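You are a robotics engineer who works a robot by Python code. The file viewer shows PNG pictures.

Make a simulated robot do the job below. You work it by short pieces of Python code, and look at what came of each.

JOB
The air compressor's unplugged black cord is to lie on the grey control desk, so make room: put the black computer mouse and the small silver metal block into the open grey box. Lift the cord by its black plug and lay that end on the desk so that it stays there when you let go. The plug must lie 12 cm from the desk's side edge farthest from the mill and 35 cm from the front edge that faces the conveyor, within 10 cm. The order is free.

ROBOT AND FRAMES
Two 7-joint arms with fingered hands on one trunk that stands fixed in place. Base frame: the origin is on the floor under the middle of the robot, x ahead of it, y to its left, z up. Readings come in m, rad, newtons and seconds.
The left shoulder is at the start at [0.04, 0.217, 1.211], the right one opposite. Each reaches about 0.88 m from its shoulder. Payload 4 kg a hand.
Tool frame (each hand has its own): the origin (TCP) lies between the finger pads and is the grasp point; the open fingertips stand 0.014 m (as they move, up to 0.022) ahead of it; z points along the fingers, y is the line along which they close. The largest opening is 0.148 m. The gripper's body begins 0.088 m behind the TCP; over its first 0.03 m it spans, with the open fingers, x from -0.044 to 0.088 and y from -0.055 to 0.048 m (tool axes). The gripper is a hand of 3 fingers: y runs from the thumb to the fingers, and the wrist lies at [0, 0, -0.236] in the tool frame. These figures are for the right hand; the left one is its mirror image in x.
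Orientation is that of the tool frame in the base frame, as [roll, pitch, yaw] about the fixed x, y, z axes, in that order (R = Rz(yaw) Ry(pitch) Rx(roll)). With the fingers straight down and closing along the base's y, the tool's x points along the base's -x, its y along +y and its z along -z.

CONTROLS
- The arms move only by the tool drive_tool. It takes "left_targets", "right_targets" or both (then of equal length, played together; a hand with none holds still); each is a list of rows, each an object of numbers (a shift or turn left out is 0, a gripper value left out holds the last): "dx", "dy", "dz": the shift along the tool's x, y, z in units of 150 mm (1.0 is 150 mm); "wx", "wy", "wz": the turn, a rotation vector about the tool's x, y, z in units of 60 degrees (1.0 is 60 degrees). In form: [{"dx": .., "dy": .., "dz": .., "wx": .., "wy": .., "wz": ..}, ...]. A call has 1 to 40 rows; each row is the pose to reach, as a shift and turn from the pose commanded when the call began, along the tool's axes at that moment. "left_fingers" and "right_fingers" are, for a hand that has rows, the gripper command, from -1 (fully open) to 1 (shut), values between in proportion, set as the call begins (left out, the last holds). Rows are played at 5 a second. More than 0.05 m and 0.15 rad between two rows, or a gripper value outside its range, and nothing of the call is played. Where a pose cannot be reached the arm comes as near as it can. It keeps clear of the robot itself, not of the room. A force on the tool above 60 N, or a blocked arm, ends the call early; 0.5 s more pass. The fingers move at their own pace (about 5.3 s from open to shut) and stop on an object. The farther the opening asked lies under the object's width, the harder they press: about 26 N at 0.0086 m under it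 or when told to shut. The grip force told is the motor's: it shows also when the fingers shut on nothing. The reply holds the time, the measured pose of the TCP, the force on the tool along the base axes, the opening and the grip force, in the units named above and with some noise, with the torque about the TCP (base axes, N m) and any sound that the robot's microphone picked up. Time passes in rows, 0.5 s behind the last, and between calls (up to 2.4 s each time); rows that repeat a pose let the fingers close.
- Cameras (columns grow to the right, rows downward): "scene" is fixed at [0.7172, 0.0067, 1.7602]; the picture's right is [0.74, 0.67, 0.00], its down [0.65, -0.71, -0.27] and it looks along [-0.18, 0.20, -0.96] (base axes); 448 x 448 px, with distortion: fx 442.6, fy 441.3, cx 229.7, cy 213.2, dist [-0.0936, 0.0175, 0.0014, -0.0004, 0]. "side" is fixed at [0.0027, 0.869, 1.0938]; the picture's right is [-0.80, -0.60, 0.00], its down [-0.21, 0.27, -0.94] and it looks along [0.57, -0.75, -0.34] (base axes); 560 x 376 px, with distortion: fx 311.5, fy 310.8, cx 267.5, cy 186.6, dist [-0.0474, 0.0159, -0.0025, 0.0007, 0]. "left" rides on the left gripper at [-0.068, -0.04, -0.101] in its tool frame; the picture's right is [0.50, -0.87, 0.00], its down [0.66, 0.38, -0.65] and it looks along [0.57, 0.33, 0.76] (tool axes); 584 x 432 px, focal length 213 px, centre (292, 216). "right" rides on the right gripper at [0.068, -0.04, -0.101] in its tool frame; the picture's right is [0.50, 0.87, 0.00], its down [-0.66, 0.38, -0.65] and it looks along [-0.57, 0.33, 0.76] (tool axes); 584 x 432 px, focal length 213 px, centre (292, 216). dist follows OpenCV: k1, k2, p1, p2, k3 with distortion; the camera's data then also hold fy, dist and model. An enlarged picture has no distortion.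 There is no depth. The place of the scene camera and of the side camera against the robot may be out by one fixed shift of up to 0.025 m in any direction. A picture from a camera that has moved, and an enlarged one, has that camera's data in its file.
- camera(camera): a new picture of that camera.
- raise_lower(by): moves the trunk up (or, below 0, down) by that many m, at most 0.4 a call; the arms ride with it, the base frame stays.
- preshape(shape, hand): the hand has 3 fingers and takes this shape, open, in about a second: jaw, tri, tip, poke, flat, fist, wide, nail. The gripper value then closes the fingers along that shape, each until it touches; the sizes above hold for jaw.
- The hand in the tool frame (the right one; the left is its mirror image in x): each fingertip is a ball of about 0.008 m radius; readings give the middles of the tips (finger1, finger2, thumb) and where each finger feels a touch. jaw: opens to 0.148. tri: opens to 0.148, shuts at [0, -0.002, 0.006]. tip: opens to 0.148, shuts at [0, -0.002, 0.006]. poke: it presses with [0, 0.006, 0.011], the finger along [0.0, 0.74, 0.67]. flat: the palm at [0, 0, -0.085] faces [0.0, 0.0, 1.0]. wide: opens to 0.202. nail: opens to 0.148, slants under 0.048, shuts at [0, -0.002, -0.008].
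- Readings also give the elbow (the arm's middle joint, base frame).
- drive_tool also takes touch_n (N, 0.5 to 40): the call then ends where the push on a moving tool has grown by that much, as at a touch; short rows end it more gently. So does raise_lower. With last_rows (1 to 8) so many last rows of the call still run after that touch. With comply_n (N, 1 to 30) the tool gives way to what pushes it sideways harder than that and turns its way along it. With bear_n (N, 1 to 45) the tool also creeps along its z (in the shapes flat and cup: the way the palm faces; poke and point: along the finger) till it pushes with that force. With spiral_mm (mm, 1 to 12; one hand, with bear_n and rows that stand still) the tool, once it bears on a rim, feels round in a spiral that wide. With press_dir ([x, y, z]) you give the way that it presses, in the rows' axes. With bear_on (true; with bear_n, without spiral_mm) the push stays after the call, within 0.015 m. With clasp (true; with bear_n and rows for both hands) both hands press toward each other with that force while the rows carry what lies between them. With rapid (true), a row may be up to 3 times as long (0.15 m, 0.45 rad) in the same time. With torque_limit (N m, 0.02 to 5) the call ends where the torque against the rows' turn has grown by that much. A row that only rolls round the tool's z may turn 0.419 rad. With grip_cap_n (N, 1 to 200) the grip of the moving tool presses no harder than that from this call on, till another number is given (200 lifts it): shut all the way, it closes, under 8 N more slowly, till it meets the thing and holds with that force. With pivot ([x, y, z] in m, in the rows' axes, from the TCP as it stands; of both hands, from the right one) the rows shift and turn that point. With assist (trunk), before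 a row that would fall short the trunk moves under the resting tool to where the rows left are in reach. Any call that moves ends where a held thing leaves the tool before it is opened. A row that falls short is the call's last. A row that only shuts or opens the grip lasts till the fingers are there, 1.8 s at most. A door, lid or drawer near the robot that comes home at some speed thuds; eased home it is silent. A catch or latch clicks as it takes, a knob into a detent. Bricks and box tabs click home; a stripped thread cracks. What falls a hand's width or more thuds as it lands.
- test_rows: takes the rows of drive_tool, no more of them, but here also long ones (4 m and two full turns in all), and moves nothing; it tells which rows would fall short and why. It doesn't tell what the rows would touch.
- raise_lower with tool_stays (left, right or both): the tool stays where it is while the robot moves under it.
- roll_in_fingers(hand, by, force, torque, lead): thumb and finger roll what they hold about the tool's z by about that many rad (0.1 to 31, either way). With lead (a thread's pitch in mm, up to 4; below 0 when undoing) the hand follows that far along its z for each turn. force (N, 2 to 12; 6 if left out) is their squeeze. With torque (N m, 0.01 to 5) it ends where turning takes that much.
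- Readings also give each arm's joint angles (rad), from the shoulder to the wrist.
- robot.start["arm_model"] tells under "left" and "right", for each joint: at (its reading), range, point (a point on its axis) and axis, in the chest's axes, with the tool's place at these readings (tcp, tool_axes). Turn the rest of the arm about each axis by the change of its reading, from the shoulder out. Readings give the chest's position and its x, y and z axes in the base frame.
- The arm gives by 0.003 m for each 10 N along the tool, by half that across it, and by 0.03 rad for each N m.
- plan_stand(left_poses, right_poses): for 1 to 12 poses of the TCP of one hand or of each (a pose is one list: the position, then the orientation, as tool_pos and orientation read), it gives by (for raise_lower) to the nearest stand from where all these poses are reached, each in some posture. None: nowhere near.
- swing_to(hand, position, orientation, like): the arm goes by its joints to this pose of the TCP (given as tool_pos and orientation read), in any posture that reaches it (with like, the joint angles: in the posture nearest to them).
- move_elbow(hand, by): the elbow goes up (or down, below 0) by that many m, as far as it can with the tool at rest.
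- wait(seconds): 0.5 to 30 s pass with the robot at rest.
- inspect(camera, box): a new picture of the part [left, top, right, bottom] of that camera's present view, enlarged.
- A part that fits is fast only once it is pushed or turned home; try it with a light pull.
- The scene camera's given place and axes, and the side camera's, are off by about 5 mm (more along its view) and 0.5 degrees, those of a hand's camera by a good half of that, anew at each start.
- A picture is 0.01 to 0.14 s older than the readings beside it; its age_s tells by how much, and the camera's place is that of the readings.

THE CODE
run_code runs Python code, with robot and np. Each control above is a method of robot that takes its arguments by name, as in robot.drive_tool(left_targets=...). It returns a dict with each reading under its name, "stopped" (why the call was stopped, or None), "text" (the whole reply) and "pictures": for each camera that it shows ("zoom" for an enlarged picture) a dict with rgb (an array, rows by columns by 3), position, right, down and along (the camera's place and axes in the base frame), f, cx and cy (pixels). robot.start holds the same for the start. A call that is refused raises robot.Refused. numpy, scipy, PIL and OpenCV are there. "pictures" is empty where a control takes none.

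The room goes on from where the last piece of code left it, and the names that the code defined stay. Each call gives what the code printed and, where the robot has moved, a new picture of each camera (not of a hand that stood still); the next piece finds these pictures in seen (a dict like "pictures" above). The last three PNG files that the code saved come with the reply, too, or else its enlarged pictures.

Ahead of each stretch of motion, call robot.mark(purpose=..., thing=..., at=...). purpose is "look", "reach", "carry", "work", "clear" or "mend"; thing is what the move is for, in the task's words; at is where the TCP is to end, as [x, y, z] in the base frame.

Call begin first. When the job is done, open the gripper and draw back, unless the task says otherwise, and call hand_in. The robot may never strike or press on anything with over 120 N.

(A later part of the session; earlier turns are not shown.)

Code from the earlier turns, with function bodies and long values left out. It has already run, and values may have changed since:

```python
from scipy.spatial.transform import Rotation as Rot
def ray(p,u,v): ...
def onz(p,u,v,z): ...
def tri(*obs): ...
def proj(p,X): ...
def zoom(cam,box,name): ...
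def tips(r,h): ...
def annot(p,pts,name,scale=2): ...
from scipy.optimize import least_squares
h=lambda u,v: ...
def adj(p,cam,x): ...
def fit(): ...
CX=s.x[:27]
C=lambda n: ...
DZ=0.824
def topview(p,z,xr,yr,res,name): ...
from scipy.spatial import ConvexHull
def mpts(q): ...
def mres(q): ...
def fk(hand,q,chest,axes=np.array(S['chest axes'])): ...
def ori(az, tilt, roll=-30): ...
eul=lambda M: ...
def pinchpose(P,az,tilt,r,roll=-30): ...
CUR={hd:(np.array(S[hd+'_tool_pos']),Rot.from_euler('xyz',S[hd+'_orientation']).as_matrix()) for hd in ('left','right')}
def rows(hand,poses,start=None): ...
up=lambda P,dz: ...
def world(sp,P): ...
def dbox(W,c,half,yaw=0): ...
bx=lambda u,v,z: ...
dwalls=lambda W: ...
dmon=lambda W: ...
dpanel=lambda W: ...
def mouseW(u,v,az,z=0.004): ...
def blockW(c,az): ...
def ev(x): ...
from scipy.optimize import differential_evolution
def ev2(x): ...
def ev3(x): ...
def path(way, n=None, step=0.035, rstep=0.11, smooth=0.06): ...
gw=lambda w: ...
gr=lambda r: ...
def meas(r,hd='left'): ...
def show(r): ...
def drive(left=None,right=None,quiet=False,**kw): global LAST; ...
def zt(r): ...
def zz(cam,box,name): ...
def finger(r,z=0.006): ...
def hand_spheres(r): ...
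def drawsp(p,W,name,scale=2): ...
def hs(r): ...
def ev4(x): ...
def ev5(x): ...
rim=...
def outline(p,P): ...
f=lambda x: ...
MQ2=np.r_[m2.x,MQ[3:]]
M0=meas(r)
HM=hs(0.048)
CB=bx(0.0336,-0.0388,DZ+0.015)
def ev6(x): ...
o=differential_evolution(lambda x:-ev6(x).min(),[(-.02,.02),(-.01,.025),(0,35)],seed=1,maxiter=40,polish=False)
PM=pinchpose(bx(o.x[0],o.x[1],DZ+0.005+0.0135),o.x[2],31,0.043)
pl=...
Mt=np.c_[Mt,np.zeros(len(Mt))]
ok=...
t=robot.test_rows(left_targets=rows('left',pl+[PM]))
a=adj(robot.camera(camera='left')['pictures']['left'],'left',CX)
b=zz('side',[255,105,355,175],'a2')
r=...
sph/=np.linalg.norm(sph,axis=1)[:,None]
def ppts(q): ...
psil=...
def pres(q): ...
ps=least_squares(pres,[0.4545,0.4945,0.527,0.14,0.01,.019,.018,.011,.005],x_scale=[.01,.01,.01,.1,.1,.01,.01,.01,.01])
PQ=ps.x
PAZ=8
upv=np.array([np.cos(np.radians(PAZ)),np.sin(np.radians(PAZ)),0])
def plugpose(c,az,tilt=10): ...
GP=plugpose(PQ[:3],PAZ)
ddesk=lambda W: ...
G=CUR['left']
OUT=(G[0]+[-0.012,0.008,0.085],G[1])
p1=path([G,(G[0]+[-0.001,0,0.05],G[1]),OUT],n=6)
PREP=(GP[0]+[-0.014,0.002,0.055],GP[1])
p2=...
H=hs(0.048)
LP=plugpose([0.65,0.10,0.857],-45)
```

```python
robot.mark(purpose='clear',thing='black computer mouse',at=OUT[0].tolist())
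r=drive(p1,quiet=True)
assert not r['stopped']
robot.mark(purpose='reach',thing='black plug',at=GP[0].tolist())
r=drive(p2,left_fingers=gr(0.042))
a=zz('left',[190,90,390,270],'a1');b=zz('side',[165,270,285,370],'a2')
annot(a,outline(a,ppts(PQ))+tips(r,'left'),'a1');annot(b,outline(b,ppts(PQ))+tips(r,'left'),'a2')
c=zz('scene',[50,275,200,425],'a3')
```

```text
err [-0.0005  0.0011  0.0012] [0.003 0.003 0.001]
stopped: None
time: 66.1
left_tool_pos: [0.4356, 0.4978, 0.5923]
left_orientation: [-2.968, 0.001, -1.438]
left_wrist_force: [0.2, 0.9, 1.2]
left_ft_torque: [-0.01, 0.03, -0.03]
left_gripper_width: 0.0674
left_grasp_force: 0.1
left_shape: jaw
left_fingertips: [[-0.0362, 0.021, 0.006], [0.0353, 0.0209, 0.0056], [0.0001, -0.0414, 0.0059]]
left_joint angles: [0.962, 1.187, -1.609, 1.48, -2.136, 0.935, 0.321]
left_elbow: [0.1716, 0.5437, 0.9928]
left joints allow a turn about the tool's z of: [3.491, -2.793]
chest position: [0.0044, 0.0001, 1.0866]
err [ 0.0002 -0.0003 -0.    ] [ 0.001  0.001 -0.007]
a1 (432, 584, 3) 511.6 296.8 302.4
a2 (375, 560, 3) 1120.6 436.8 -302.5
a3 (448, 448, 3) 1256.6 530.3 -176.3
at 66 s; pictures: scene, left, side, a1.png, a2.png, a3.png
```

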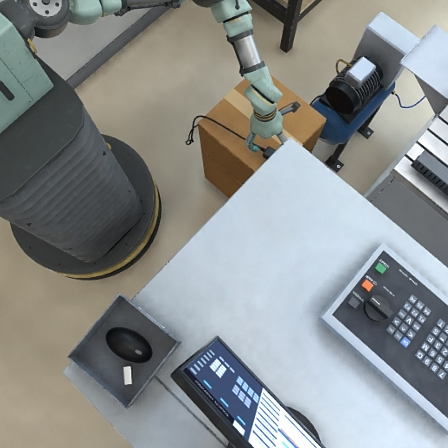

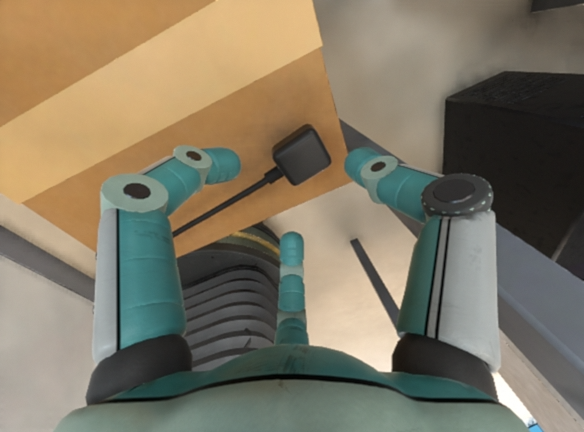

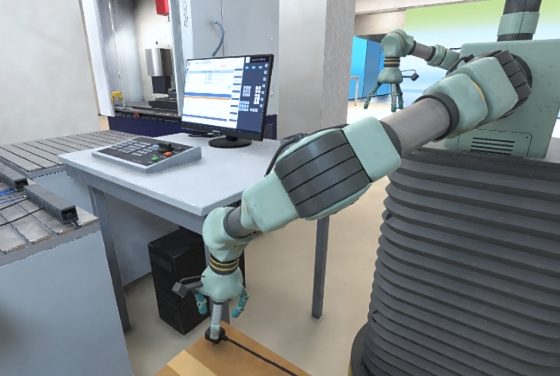

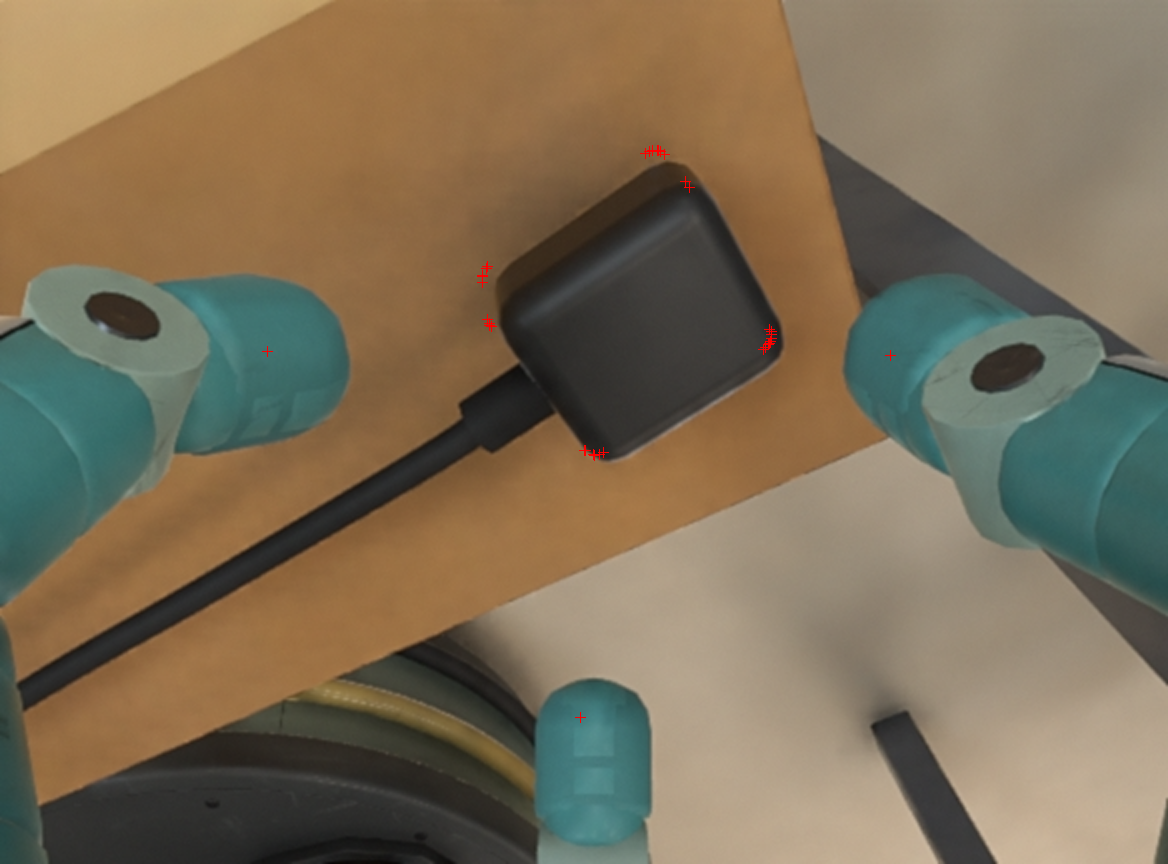

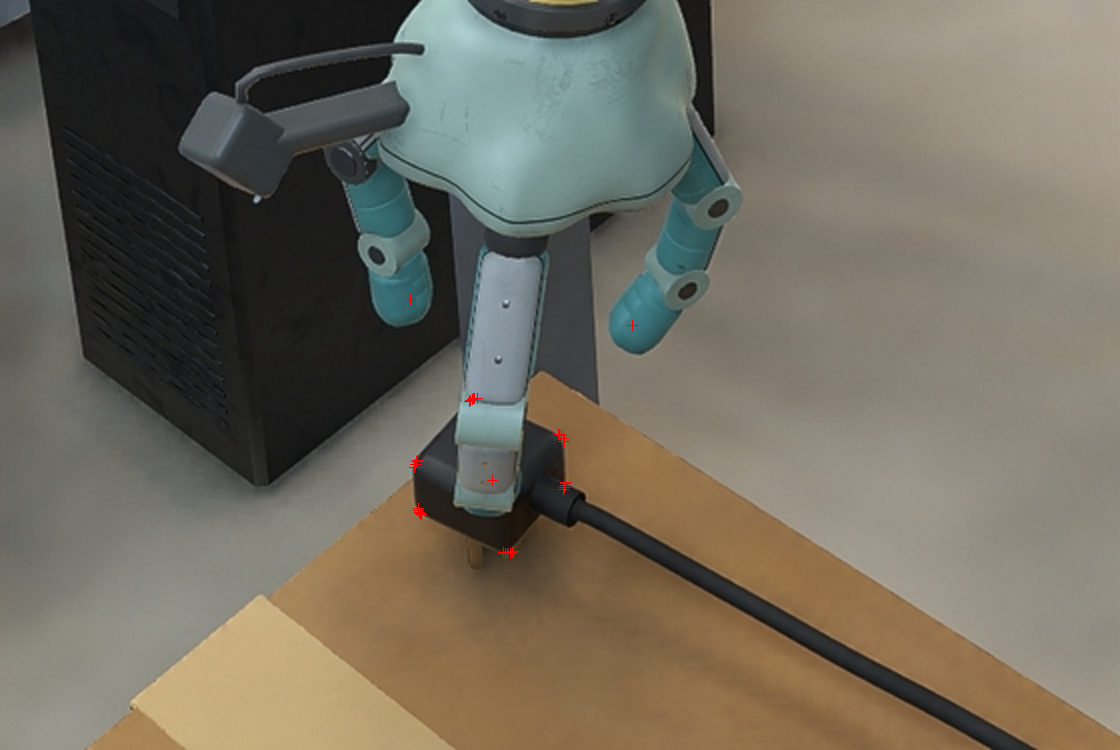

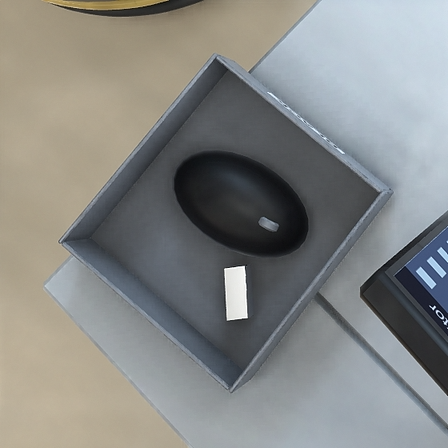

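```python
psil['a1']=[h(*p) for p in [(668,161),(690,172),(712,200),(750,270),(783,335),(778,360),(700,410),(612,462),(590,452),(560,412),(502,330),(496,290),(510,262),(580,213),(650,167)]]
ps=least_squares(pres,PQ,x_scale=[.01,.01,.01,.1,.1,.01,.01,.01,.01]);PQ=ps.x
print(PQ.round(4),np.degrees(PQ[3:5]),np.abs(ps.fun).mean())
PAZ=9
GP=plugpose(PQ[:3]+[0.001,0,-0.001],PAZ,9)
assert np.linalg.norm(PQ[:3]-[0.4535,0.496,0.531])<0.005
robot.mark(purpose='reach',thing='black plug',at=GP[0].tolist())
r=drive(path([CUR['left'],GP],n=8),quiet=True)
assert not r['stopped']
r=drive([GP]*6,left_fingers=1.0,grip_cap_n=15)
print(np.round(tips(r,'left'),4))
a=zz('left',[190,110,390,290],'a1');b=zz('side',[165,276,285,376],'a2')
annot(a,outline(a,ppts(PQ))+tips(r,'left'),'a1');annot(b,outline(b,ppts(PQ))+tips(r,'left'),'a2')
```

```text
[0.4538 0.4949 0.5324 0.1487 0.0147 0.019  0.0162 0.0129 0.0031] [8.5177663 0.8450451] 1.5796170376857392
err [0.0002 0.     0.0001] [-0.005 -0.004 -0.002]
stopped: None
time: 70.5
left_tool_pos: [0.4522, 0.4946, 0.5372]
left_orientation: [-2.981, -0.004, -1.416]
left_wrist_force: [-0.1, 0.3, -0.6]
left_mean force: [0.08, 0.24, 0.07]
left_ft_torque: [0.0, 0.02, 0.01]
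left_gripper_width: 0.0369
left_grasp_force: 10.4
left_shape: jaw
left_fingertips: [[-0.0249, 0.0148, 0.0058], [0.0235, 0.0126, 0.0068], [-0.0004, -0.0239, 0.0053]]
left_touch: [[-0.0198, 0.0143, 0.0054], [0.0163, 0.0134, 0.006], [0.0001, -0.0185, 0.0048]]
left_joint angles: [0.88, 1.045, -1.59, 1.255, -2.056, 0.848, 0.271]
left_elbow: [0.1995, 0.5182, 0.9525]
left joints allow a turn about the tool's z of: [3.316, -3.316]
chest position: [0.0046, 0.0001, 1.0866]
err [ 0.0003  0.0001 -0.0001] [-0.003 -0.004 -0.002]
[[0.4348 0.5171 0.529 ]
 [0.4446 0.4696 0.5286]
 [0.4763 0.4988 0.5358]]
a1 (432, 584, 3) 511.6 296.8 254.4
a2 (375, 560, 3) 1117.8 436.5 -323.7
at 71 s; pictures: scene, left, side, a1.png, a2.png
```

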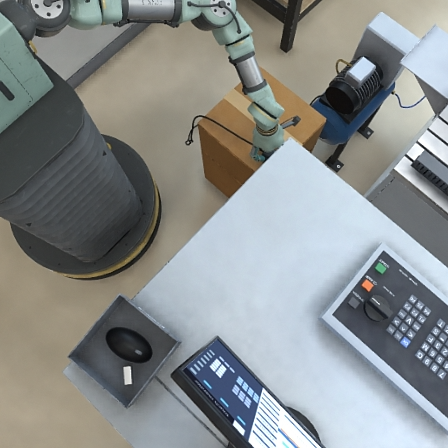

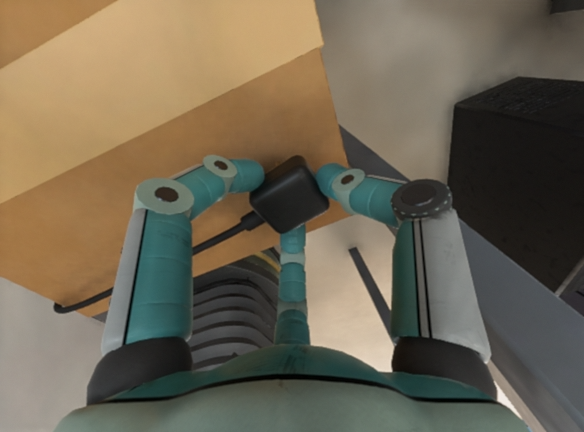

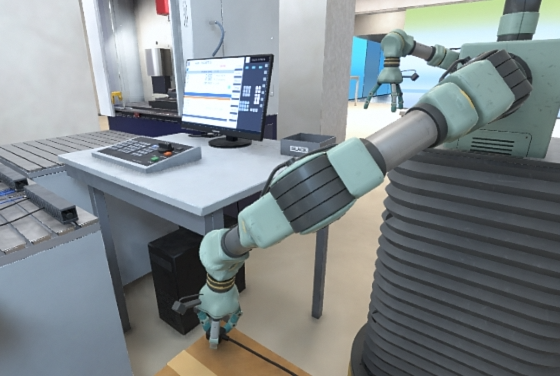

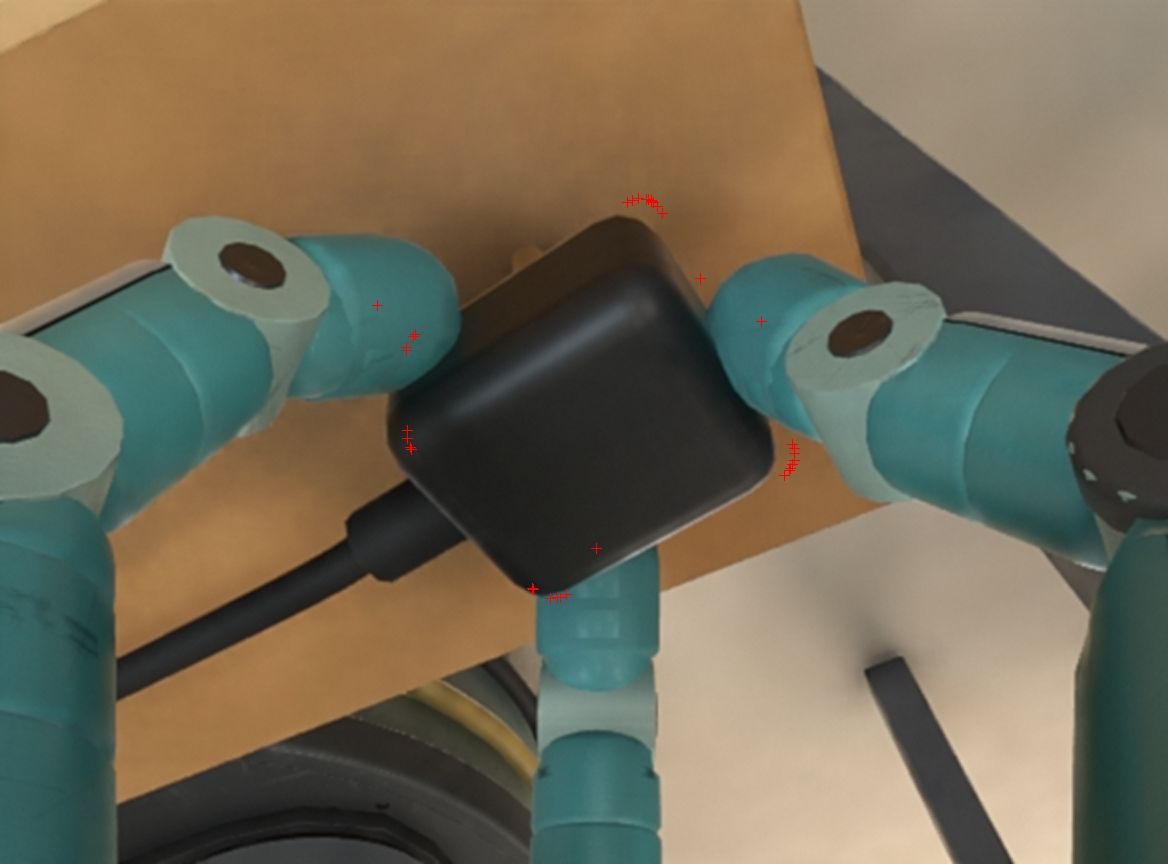

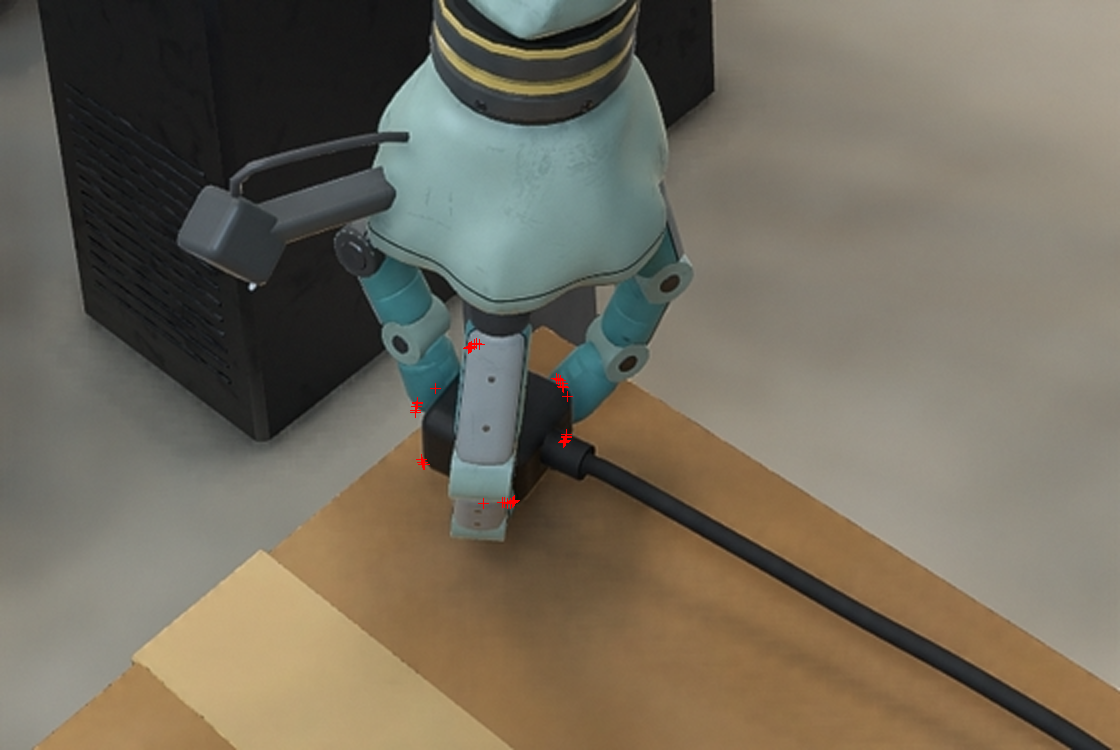

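```python
LP=plugpose([0.65,0.10,0.8255+0.034],-42,9)
robot.mark(purpose='carry',thing='black plug',at=LP[0].tolist())
UPP=(np.array([0.455,0.41,0.915]),ori(-10,9,90))
pl=path([GP,(np.array([0.425,0.497,0.64]),GP[1]),(np.array([0.415,0.485,0.86]),ori(2,9,90)),UPP],n=22,smooth=0.07)
H=hs(0.028)
print([round(ddesk(world(H,P)),3) for P in pl])
t=robot.test_rows(left_targets=rows('left',pl+[LP]));print(t['text'])
assert 'every row is in reach' in t['text']
r=drive(pl)
a=zz('scene',[130,20,340,230],'a1');b=zz('side',[130,130,400,376],'a2');c=zz('right',[420,0,584,150],'a3')
```

```text
[np.float64(0.059), np.float64(0.059), np.float64(0.061), np.float64(0.065), np.float64(0.071), np.float64(0.081), np.float64(0.076), np.float64(0.073), np.float64(0.071), np.float64(0.063), np.float64(0.057), np.float64(0.057), np.float64(0.06), np.float64(0.067), np.float64(0.072), np.float64(0.072), np.float64(0.072), np.float64(0.075), np.float64(0.079), np.float64(0.082), np.float64(0.085), np.float64(0.086)]
every row is in reach
left fingertips at the last pose, as now bent (base frame): [[0.654, 0.128, 0.858], [0.624, 0.093, 0.858], [0.666, 0.086, 0.865]]
stopped: None
time: 75.3
left_tool_pos: [0.4545, 0.41, 0.915]
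left_orientation: [-2.984, -0.003, -1.745]
left_wrist_force: [-0.9, 1.1, -1.0]
left_ft_torque: [0.01, -0.08, 0.0]
left_gripper_width: 0.0366
left_grasp_force: 15.0
left_shape: jaw
left_fingertips: [[-0.0249, 0.0148, 0.0058], [0.0219, 0.0135, 0.0063], [0.0007, -0.0228, 0.0054]]
left_touch: [[-0.0189, 0.0145, 0.0058], [0.0174, 0.0147, 0.0054], [-0.0001, -0.0181, 0.0044]]
left_joint angles: [1.623, 1.265, -1.431, 1.895, -2.201, 1.955, -0.18]
left_elbow: [0.1796, 0.5579, 1.1006]
left joints allow a turn about the tool's z of: [2.793, -3.665]
chest position: [0.0046, 0.0001, 1.0871]
err [-0.0005  0.      0.    ] [-0.003  0.     0.   ]
a1 (448, 448, 3) 918.6 212.3 412.8
a2 (375, 560, 3) 463.2 284.1 84.8
a3 (432, 584, 3) 613.9 -257.0 622.1
at 75 s; pictures: scene, left, side, a1.png, a2.png, a3.png
```

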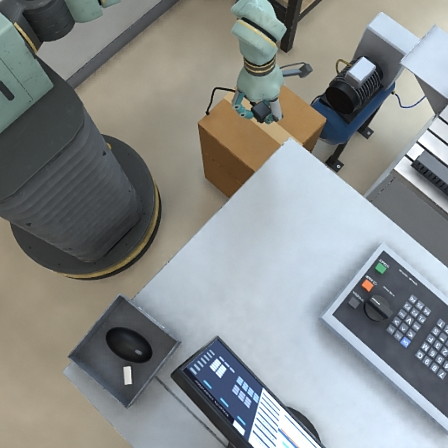

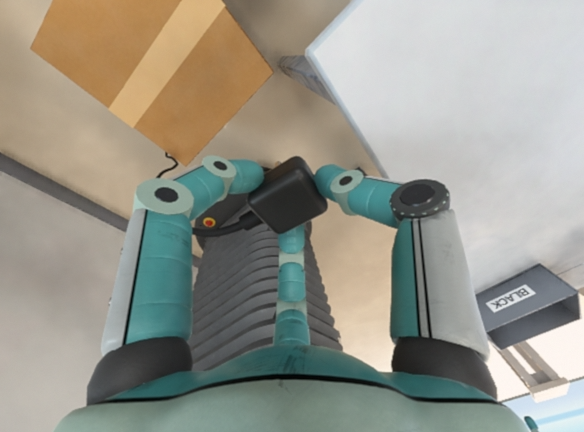

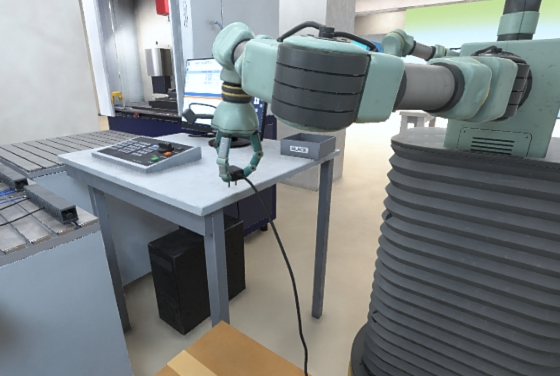

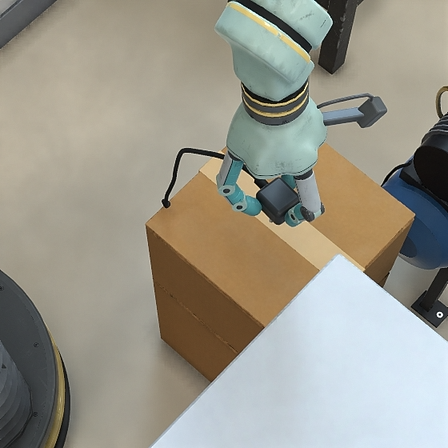

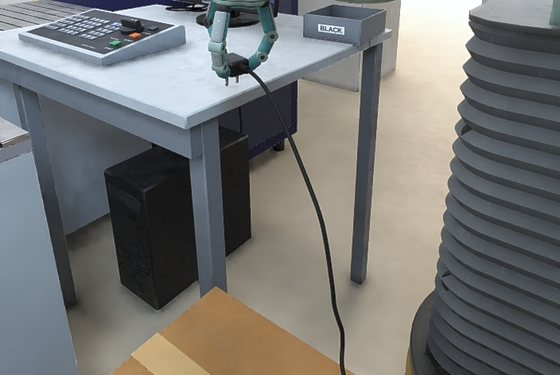

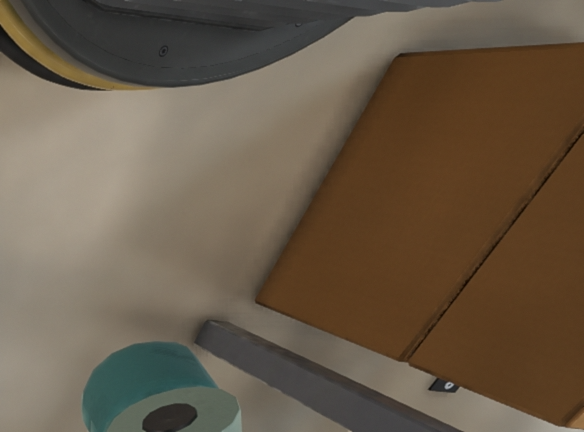

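```python
r=robot.wait(seconds=0.8);show(r)
a=zz('left',[120,110,230,200],'a1');b=zz('left',[170,130,370,280],'a2');c=zz('side',[200,130,310,240],'a3')
```

```text
stopped: None
time: 76.2
left_tool_pos: [0.4546, 0.4099, 0.9151]
left_orientation: [-2.984, -0.003, -1.745]
left_wrist_force: [-0.4, 0.3, -1.9]
left_mean force: [-0.09, -0.05, -1.38]
left_ft_torque: [-0.03, -0.11, -0.01]
left_gripper_width: 0.0366
left_grasp_force: 14.9
left_shape: jaw
left_fingertips: [[-0.0249, 0.0148, 0.0058], [0.0219, 0.0135, 0.0063], [0.0007, -0.0228, 0.0054]]
left_touch: [[-0.019, 0.0138, 0.0061], [0.0181, 0.0144, 0.0057], [0.0001, -0.0179, 0.0044]]
left_joint angles: [1.623, 1.265, -1.431, 1.895, -2.201, 1.953, -0.18]
left_elbow: [0.1796, 0.5579, 1.1006]
chest position: [0.0045, 0.0001, 1.0871]
a1 (432, 584, 3) 1023.2 853.6 508.8
a2 (432, 584, 3) 613.9 355.4 247.7
a3 (375, 560, 3) 1057.0 322.8 192.6
at 76 s; pictures: scene, side, a1.png, a2.png, a3.png
```

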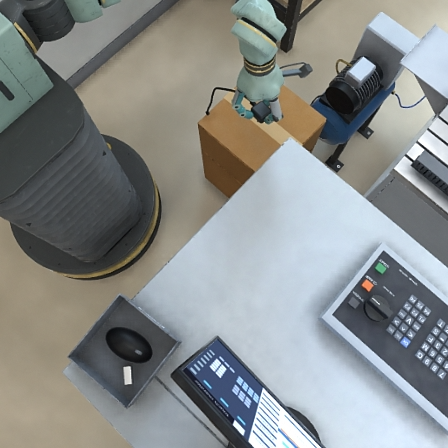

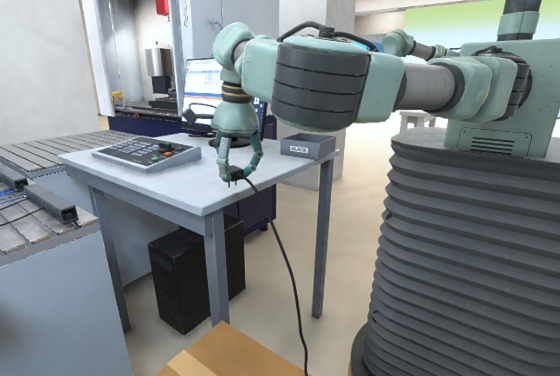

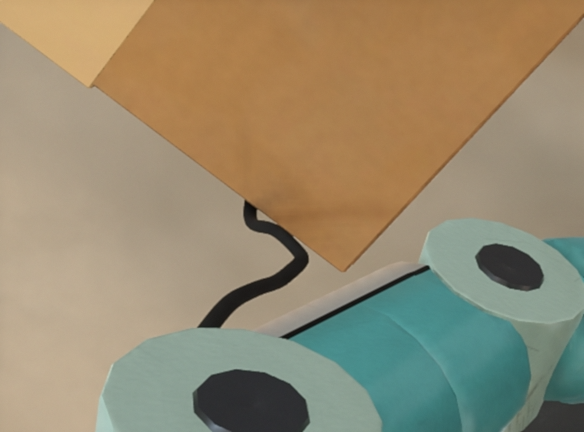

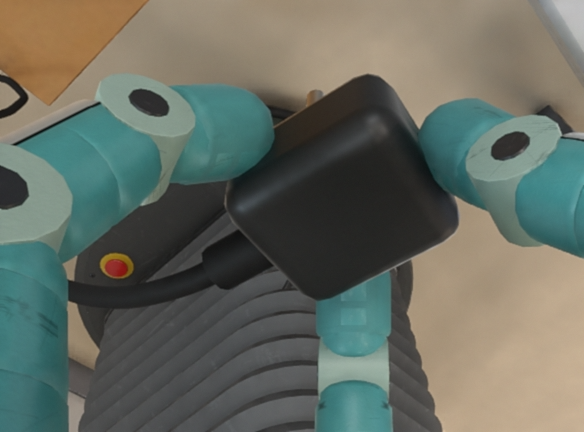

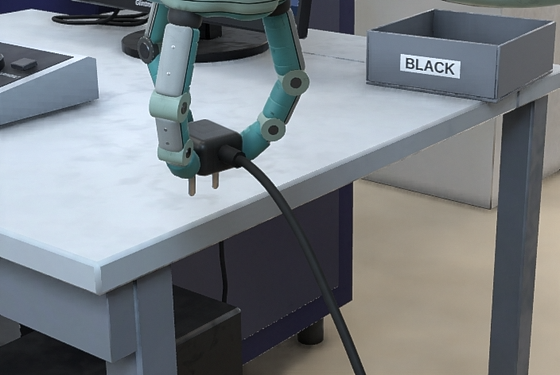

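```python
LP=plugpose([0.672,0.095,0.8255+0.034],-50,9)
robot.mark(purpose='carry',thing='black plug',at=LP[0].tolist())
pl=path([CUR['left'],(np.array([0.575,0.31,0.91]),ori(-35,9,90)),up(LP,0.025)],n=22,smooth=0.12)
H=hs(0.042)
print([round(dmon(world(H,P)),3) for P in pl+[LP]])
t=robot.test_rows(left_targets=rows('left',pl+[LP]));print(t['text'])
assert 'every row is in reach' in t['text']
r=drive(pl)
a=zz('scene',[150,70,380,300],'a1');b=zz('side',[130,110,400,376],'a2');c=zz('side',[190,115,310,225],'a3')
```

```text
[np.float64(0.428), np.float64(0.421), np.float64(0.41), np.float64(0.395), np.float64(0.375), np.float64(0.352), np.float64(0.329), np.float64(0.306), np.float64(0.283), np.float64(0.26), np.float64(0.236), np.float64(0.213), np.float64(0.189), np.float64(0.165), np.float64(0.141), np.float64(0.118), np.float64(0.095), np.float64(0.076), np.float64(0.061), np.float64(0.051), np.float64(0.044), np.float64(0.042), np.float64(0.042)]
every row is in reach
left fingertips at the last pose, as now bent (base frame): [[0.68, 0.123, 0.858], [0.646, 0.092, 0.858], [0.685, 0.079, 0.864]]
stopped: None
time: 81.9
left_tool_pos: [0.6719, 0.0973, 0.8906]
left_orientation: [-2.986, 0.0, -2.448]
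left_wrist_force: [-0.2, -0.8, -1.2]
left_ft_torque: [-0.02, -0.01, 0.02]
left_gripper_width: 0.0345
left_grasp_force: 15.2
left_shape: jaw
left_fingertips: [[-0.0236, 0.015, 0.0064], [0.0221, 0.0136, 0.0049], [-0.0008, -0.0232, 0.005]]
left_touch: [[-0.0195, 0.0154, 0.0062], [0.0169, 0.014, 0.0066], [0.0001, -0.0183, 0.0046]]
left_joint angles: [1.62, 0.227, -1.524, 0.869, -2.098, 1.796, -0.794]
left_elbow: [0.4011, 0.2676, 1.1098]
left joints allow a turn about the tool's z of: [2.269, -4.014]
chest position: [0.004, -0.0019, 1.0884]
err [0.0018 0.     0.0002] [ 0.001  0.001 -0.005]
a1 (448, 448, 3) 843.0 154.5 279.8
a2 (375, 560, 3) 428.8 283.8 106.4
a3 (375, 560, 3) 1057.0 339.8 244.1
at 82 s; pictures: scene, left, side, a1.png, a2.png, a3.png
```

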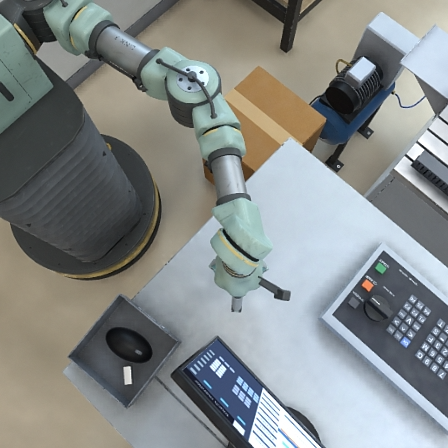

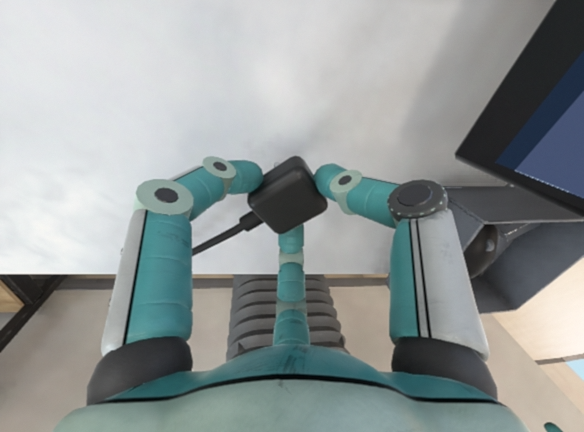

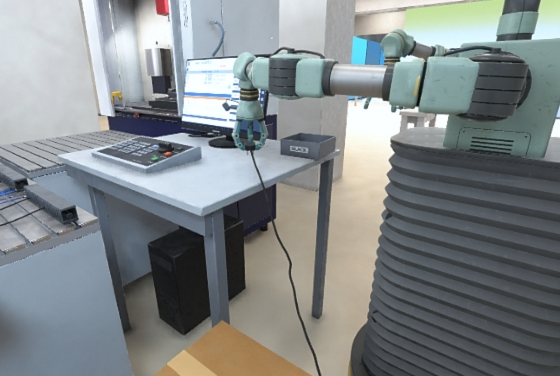

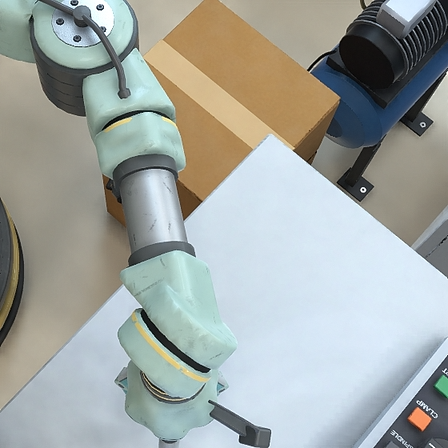

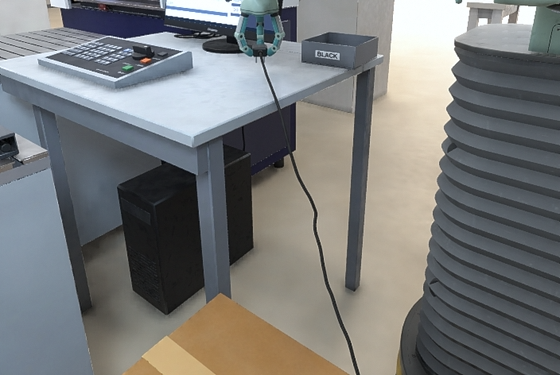

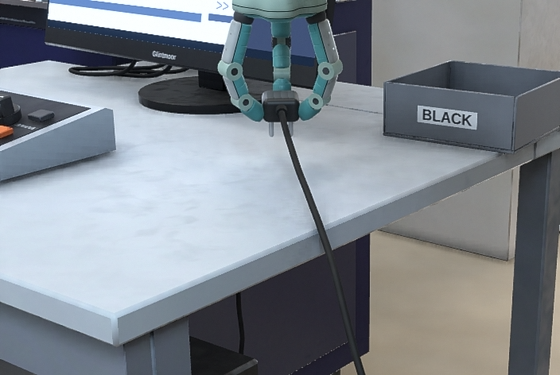

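```python
r=drive(path([CUR['left'],up(LP,-0.004)],n=7),touch_n=2.0)
print(meas(r)[0]-LP[0])
r=robot.wait(seconds=1.0);show(r)
b=zz('side',[130,110,400,376],'a2');c=zz('side',[205,125,295,205],'a3');a=zz('right',[330,0,584,330],'a1')
```

```text
stopped: None
time: 83.7
left_tool_pos: [0.6696, 0.0975, 0.8619]
left_orientation: [-2.987, 0.0, -2.446]
left_wrist_force: [0.7, -0.2, 0.1]
left_ft_torque: [0.01, 0.03, 0.01]
left_gripper_width: 0.0344
left_grasp_force: 15.1
left_shape: jaw
left_fingertips: [[-0.0236, 0.015, 0.0064], [0.0221, 0.0136, 0.0049], [-0.0008, -0.0232, 0.005]]
left_touch: [[-0.0194, 0.015, 0.0065], [0.0166, 0.0136, 0.0055], [0.0004, -0.0177, 0.005]]
left_joint angles: [1.571, 0.232, -1.524, 0.885, -2.105, 1.747, -0.764]
left_elbow: [0.4031, 0.2736, 1.0902]
left joints allow a turn about the tool's z of: [2.269, -4.014]
chest position: [0.0041, -0.0019, 1.0884]
err [-0.0005  0.0002  0.0005] [ 0.002  0.002 -0.003]
[-0.0005111   0.0002489  -0.00352613]
stopped: None
time: 84.7
left_tool_pos: [0.6697, 0.0976, 0.8621]
left_orientation: [-2.986, 0.0, -2.446]
left_wrist_force: [0.1, -0.5, -1.0]
left_mean force: [0.04, -0.09, -0.74]
left_ft_torque: [-0.02, 0.02, 0.02]
left_gripper_width: 0.0345
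left_grasp_force: 14.8
left_shape: jaw
left_fingertips: [[-0.0236, 0.015, 0.0064], [0.0221, 0.0136, 0.0049], [-0.0008, -0.0232, 0.005]]
left_touch: [[-0.0189, 0.0141, 0.0056], [0.0165, 0.0137, 0.0052], [0.0, -0.0181, 0.0051]]
left_joint angles: [1.571, 0.232, -1.524, 0.885, -2.105, 1.747, -0.764]
left_elbow: [0.4031, 0.2736, 1.0902]
chest position: [0.0041, -0.0019, 1.0884]
a2 (375, 560, 3) 428.8 283.8 106.4
a3 (375, 560, 3) 1454.4 362.1 288.7
a1 (432, 584, 3) 279.0 201.7 282.8
at 85 s; pictures: scene, left, side, a2.png, a3.png, a1.png
```

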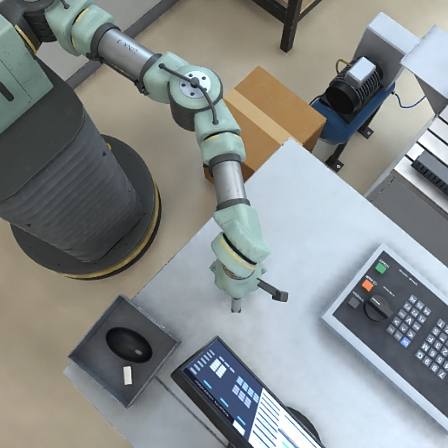

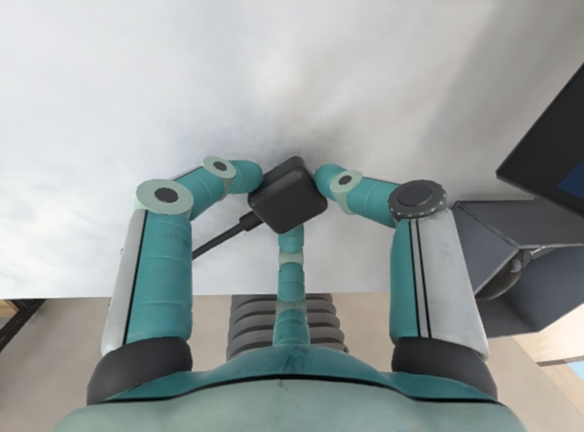

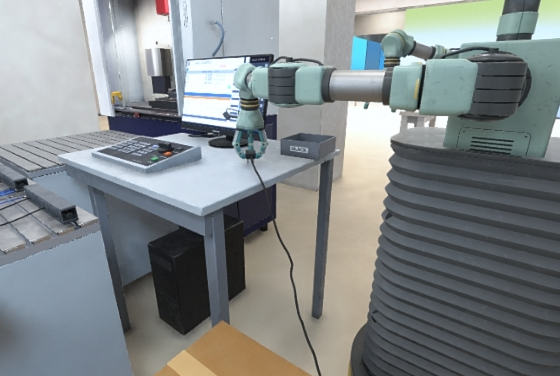

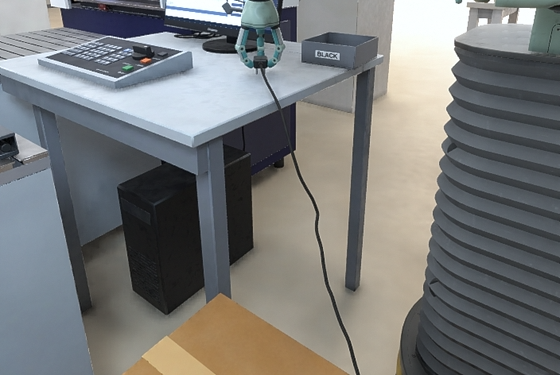

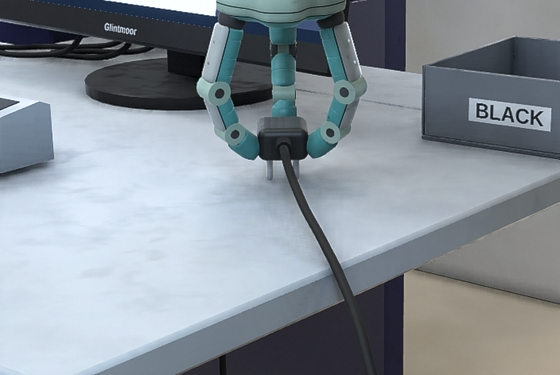

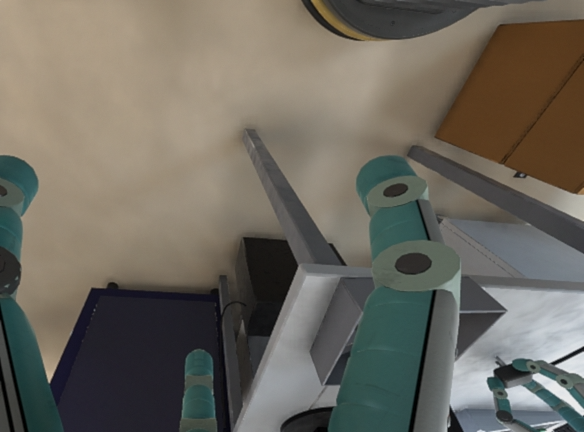

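```python
c=zz('side',[230,145,275,175],'a3');a=zz('right',[515,285,575,330],'a1')
m=meas(r);pc=m[0]+m[1]@(GP[1].T@(PQ[:3]-0.0025*upv-GP[0]));print(pc)
lat=np.array([np.cos(np.radians(40)),np.sin(np.radians(40)),0])
pts=[np.r_[pc[:2],0.8255]+s_*0.0095*lat for s_ in (-1,1)]+tips(r,'left')
annot(c,pts,'a3');annot(a,pts,'a1')
```

```text
a3 (375, 560, 3) 3872.8 466.7 519.1
a1 (432, 584, 3) 2046.3 -2136.8 -662.4
[0.66949726 0.09815506 0.85717469]
at 85 s; pictures: a3.png, a1.png
```

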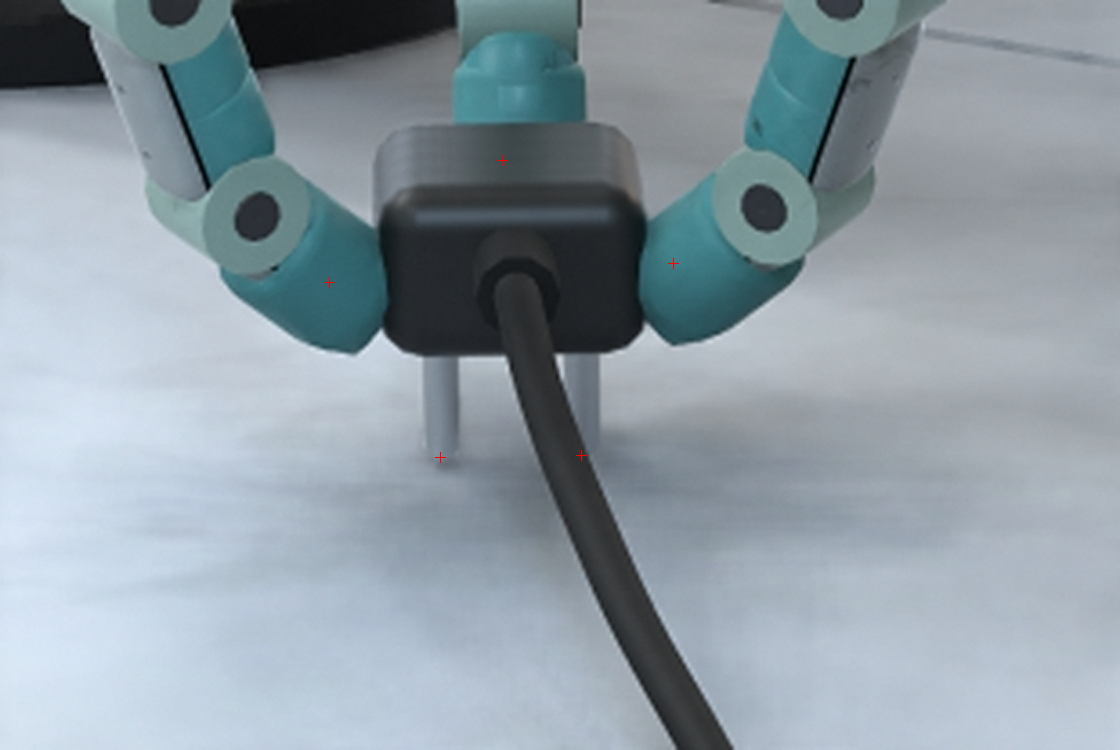

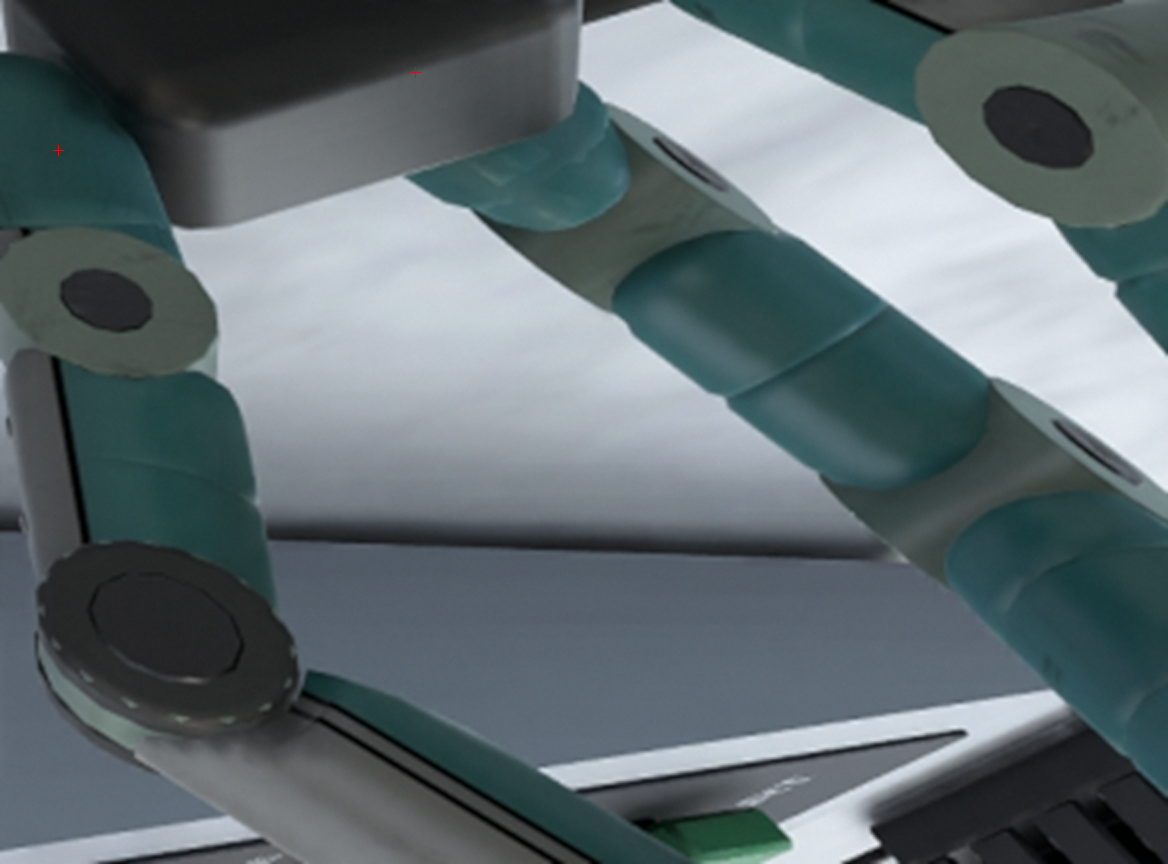

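```python
END=(np.array([0.56,0.20,1.03]),ori(-40,9,90))
robot.mark(purpose='clear',thing='black plug',at=END[0].tolist())
r=drive([CUR['left']]*5,left_fingers=gr(0.038))
c=zz('side',[205,125,295,205],'a3');a=zz('left',[170,110,400,290],'a1')
```

```text
stopped: None
time: 86.6
left_tool_pos: [0.6701, 0.0977, 0.8619]
left_orientation: [-2.987, 0.0, -2.448]
left_wrist_force: [0.0, 0.3, 0.7]
left_mean force: [0.03, -0.02, -0.3]
left_ft_torque: [0.0, 0.02, 0.0]
left_gripper_width: 0.0592
left_grasp_force: 0.0
left_shape: jaw
left_fingertips: [[-0.0334, 0.0185, 0.0061], [0.0334, 0.0186, 0.0065], [0.0003, -0.0372, 0.0067]]
left_joint angles: [1.571, 0.23, -1.524, 0.88, -2.105, 1.745, -0.768]
left_elbow: [0.402, 0.2711, 1.0894]
left joints allow a turn about the tool's z of: [2.269, -4.014]
chest position: [0.004, -0.002, 1.0884]
err [-0.      0.0004  0.0005] [ 0.002  0.002 -0.005]
a3 (375, 560, 3) 1454.4 362.1 288.7
a1 (432, 584, 3) 511.6 308.8 254.4
at 87 s; pictures: scene, left, side, a3.png, a1.png
```

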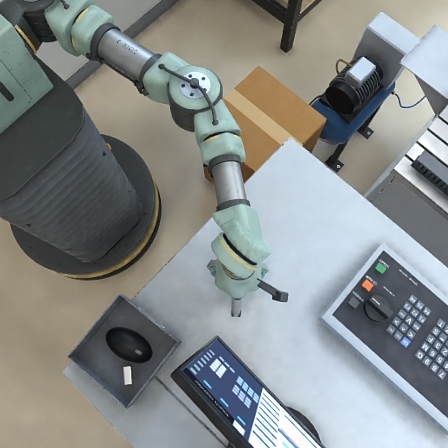

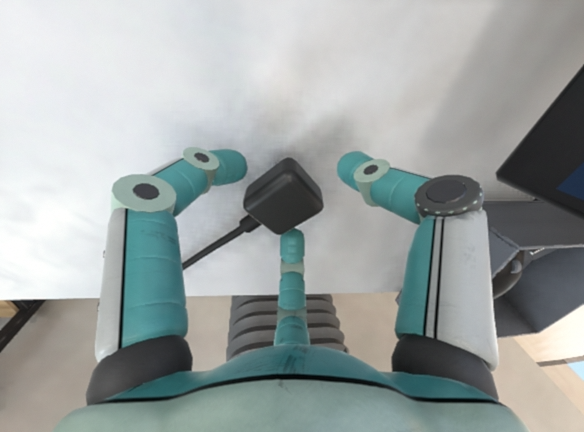

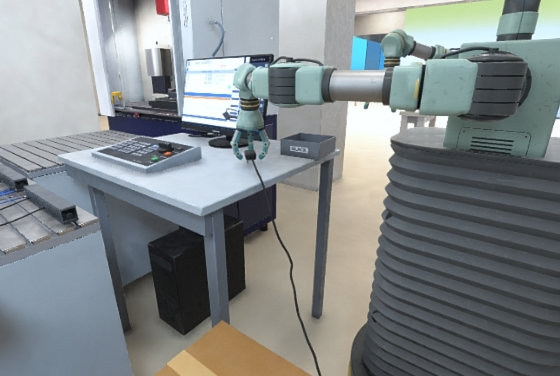

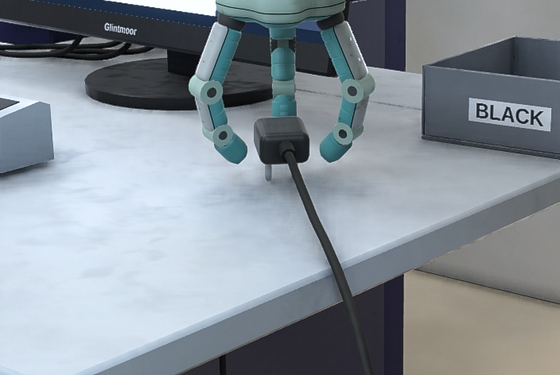

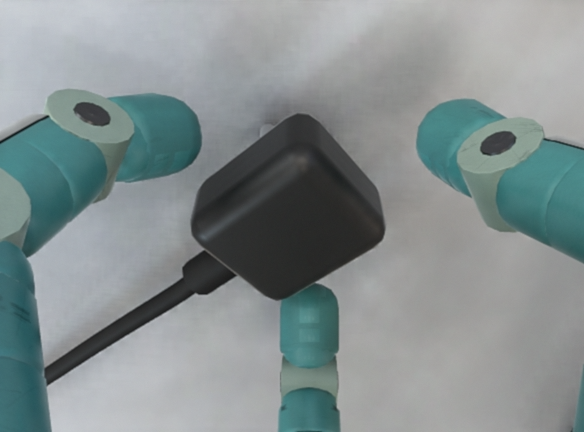

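```python
G=CUR['left']
END=(np.array([0.50,0.33,1.04]),ori(-30,5,90))
pl=path([G,(G[0]+[-0.012,0.014,0.075],G[1]),END],n=16)
print([round(dmon(world(hs(min(0.082,0.038+0.014*(0.2*(i+1)+0.4))),P)),3) for i,P in enumerate(pl)])
assert 'every row is in reach' in robot.test_rows(left_targets=rows('left',pl))['text']
robot.mark(purpose='clear',thing='black plug',at=END[0].tolist())
r=drive(pl,left_fingers=-1.0)
a=zz('scene',[165,190,295,320],'e1')
r=robot.wait(seconds=5)
b=zz('scene',[165,190,295,320],'e2');c=zz('side',[205,125,295,205],'e3')
```

```text
[np.float64(0.042), np.float64(0.043), np.float64(0.046), np.float64(0.052), np.float64(0.067), np.float64(0.091), np.float64(0.118), np.float64(0.144), np.float64(0.17), np.float64(0.197), np.float64(0.224), np.float64(0.251), np.float64(0.275), np.float64(0.292), np.float64(0.303), np.float64(0.307)]
stopped: None
time: 90.2
left_tool_pos: [0.5, 0.3299, 1.0402]
left_orientation: [-3.05, 0.0, -2.098]
left_wrist_force: [0.2, 0.0, 0.5]
left_ft_torque: [-0.02, -0.03, -0.01]
left_gripper_width: 0.1477
left_grasp_force: 0.0
left_shape: jaw
left_fingertips: [[-0.0708, 0.041, 0.0055], [0.0712, 0.0405, 0.0063], [0.0003, -0.0823, 0.0064]]
left_joint angles: [2.0, 0.934, -1.597, 1.614, -2.112, 2.231, -0.609]
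left_elbow: [0.2594, 0.4922, 1.1847]
left joints allow a turn about the tool's z of: [2.443, -4.014]
chest position: [0.0046, -0.0009, 1.0863]
err [ 0.     -0.0001  0.0002] [-0.002 -0.004 -0.004]
e1 (448, 448, 3) 1511.8 222.9 79.7
e2 (448, 448, 3) 1511.8 222.9 79.7
e3 (375, 560, 3) 1454.4 362.1 288.7
at 95 s; pictures: scene, left, side, e1.png, e2.png, e3.png
```

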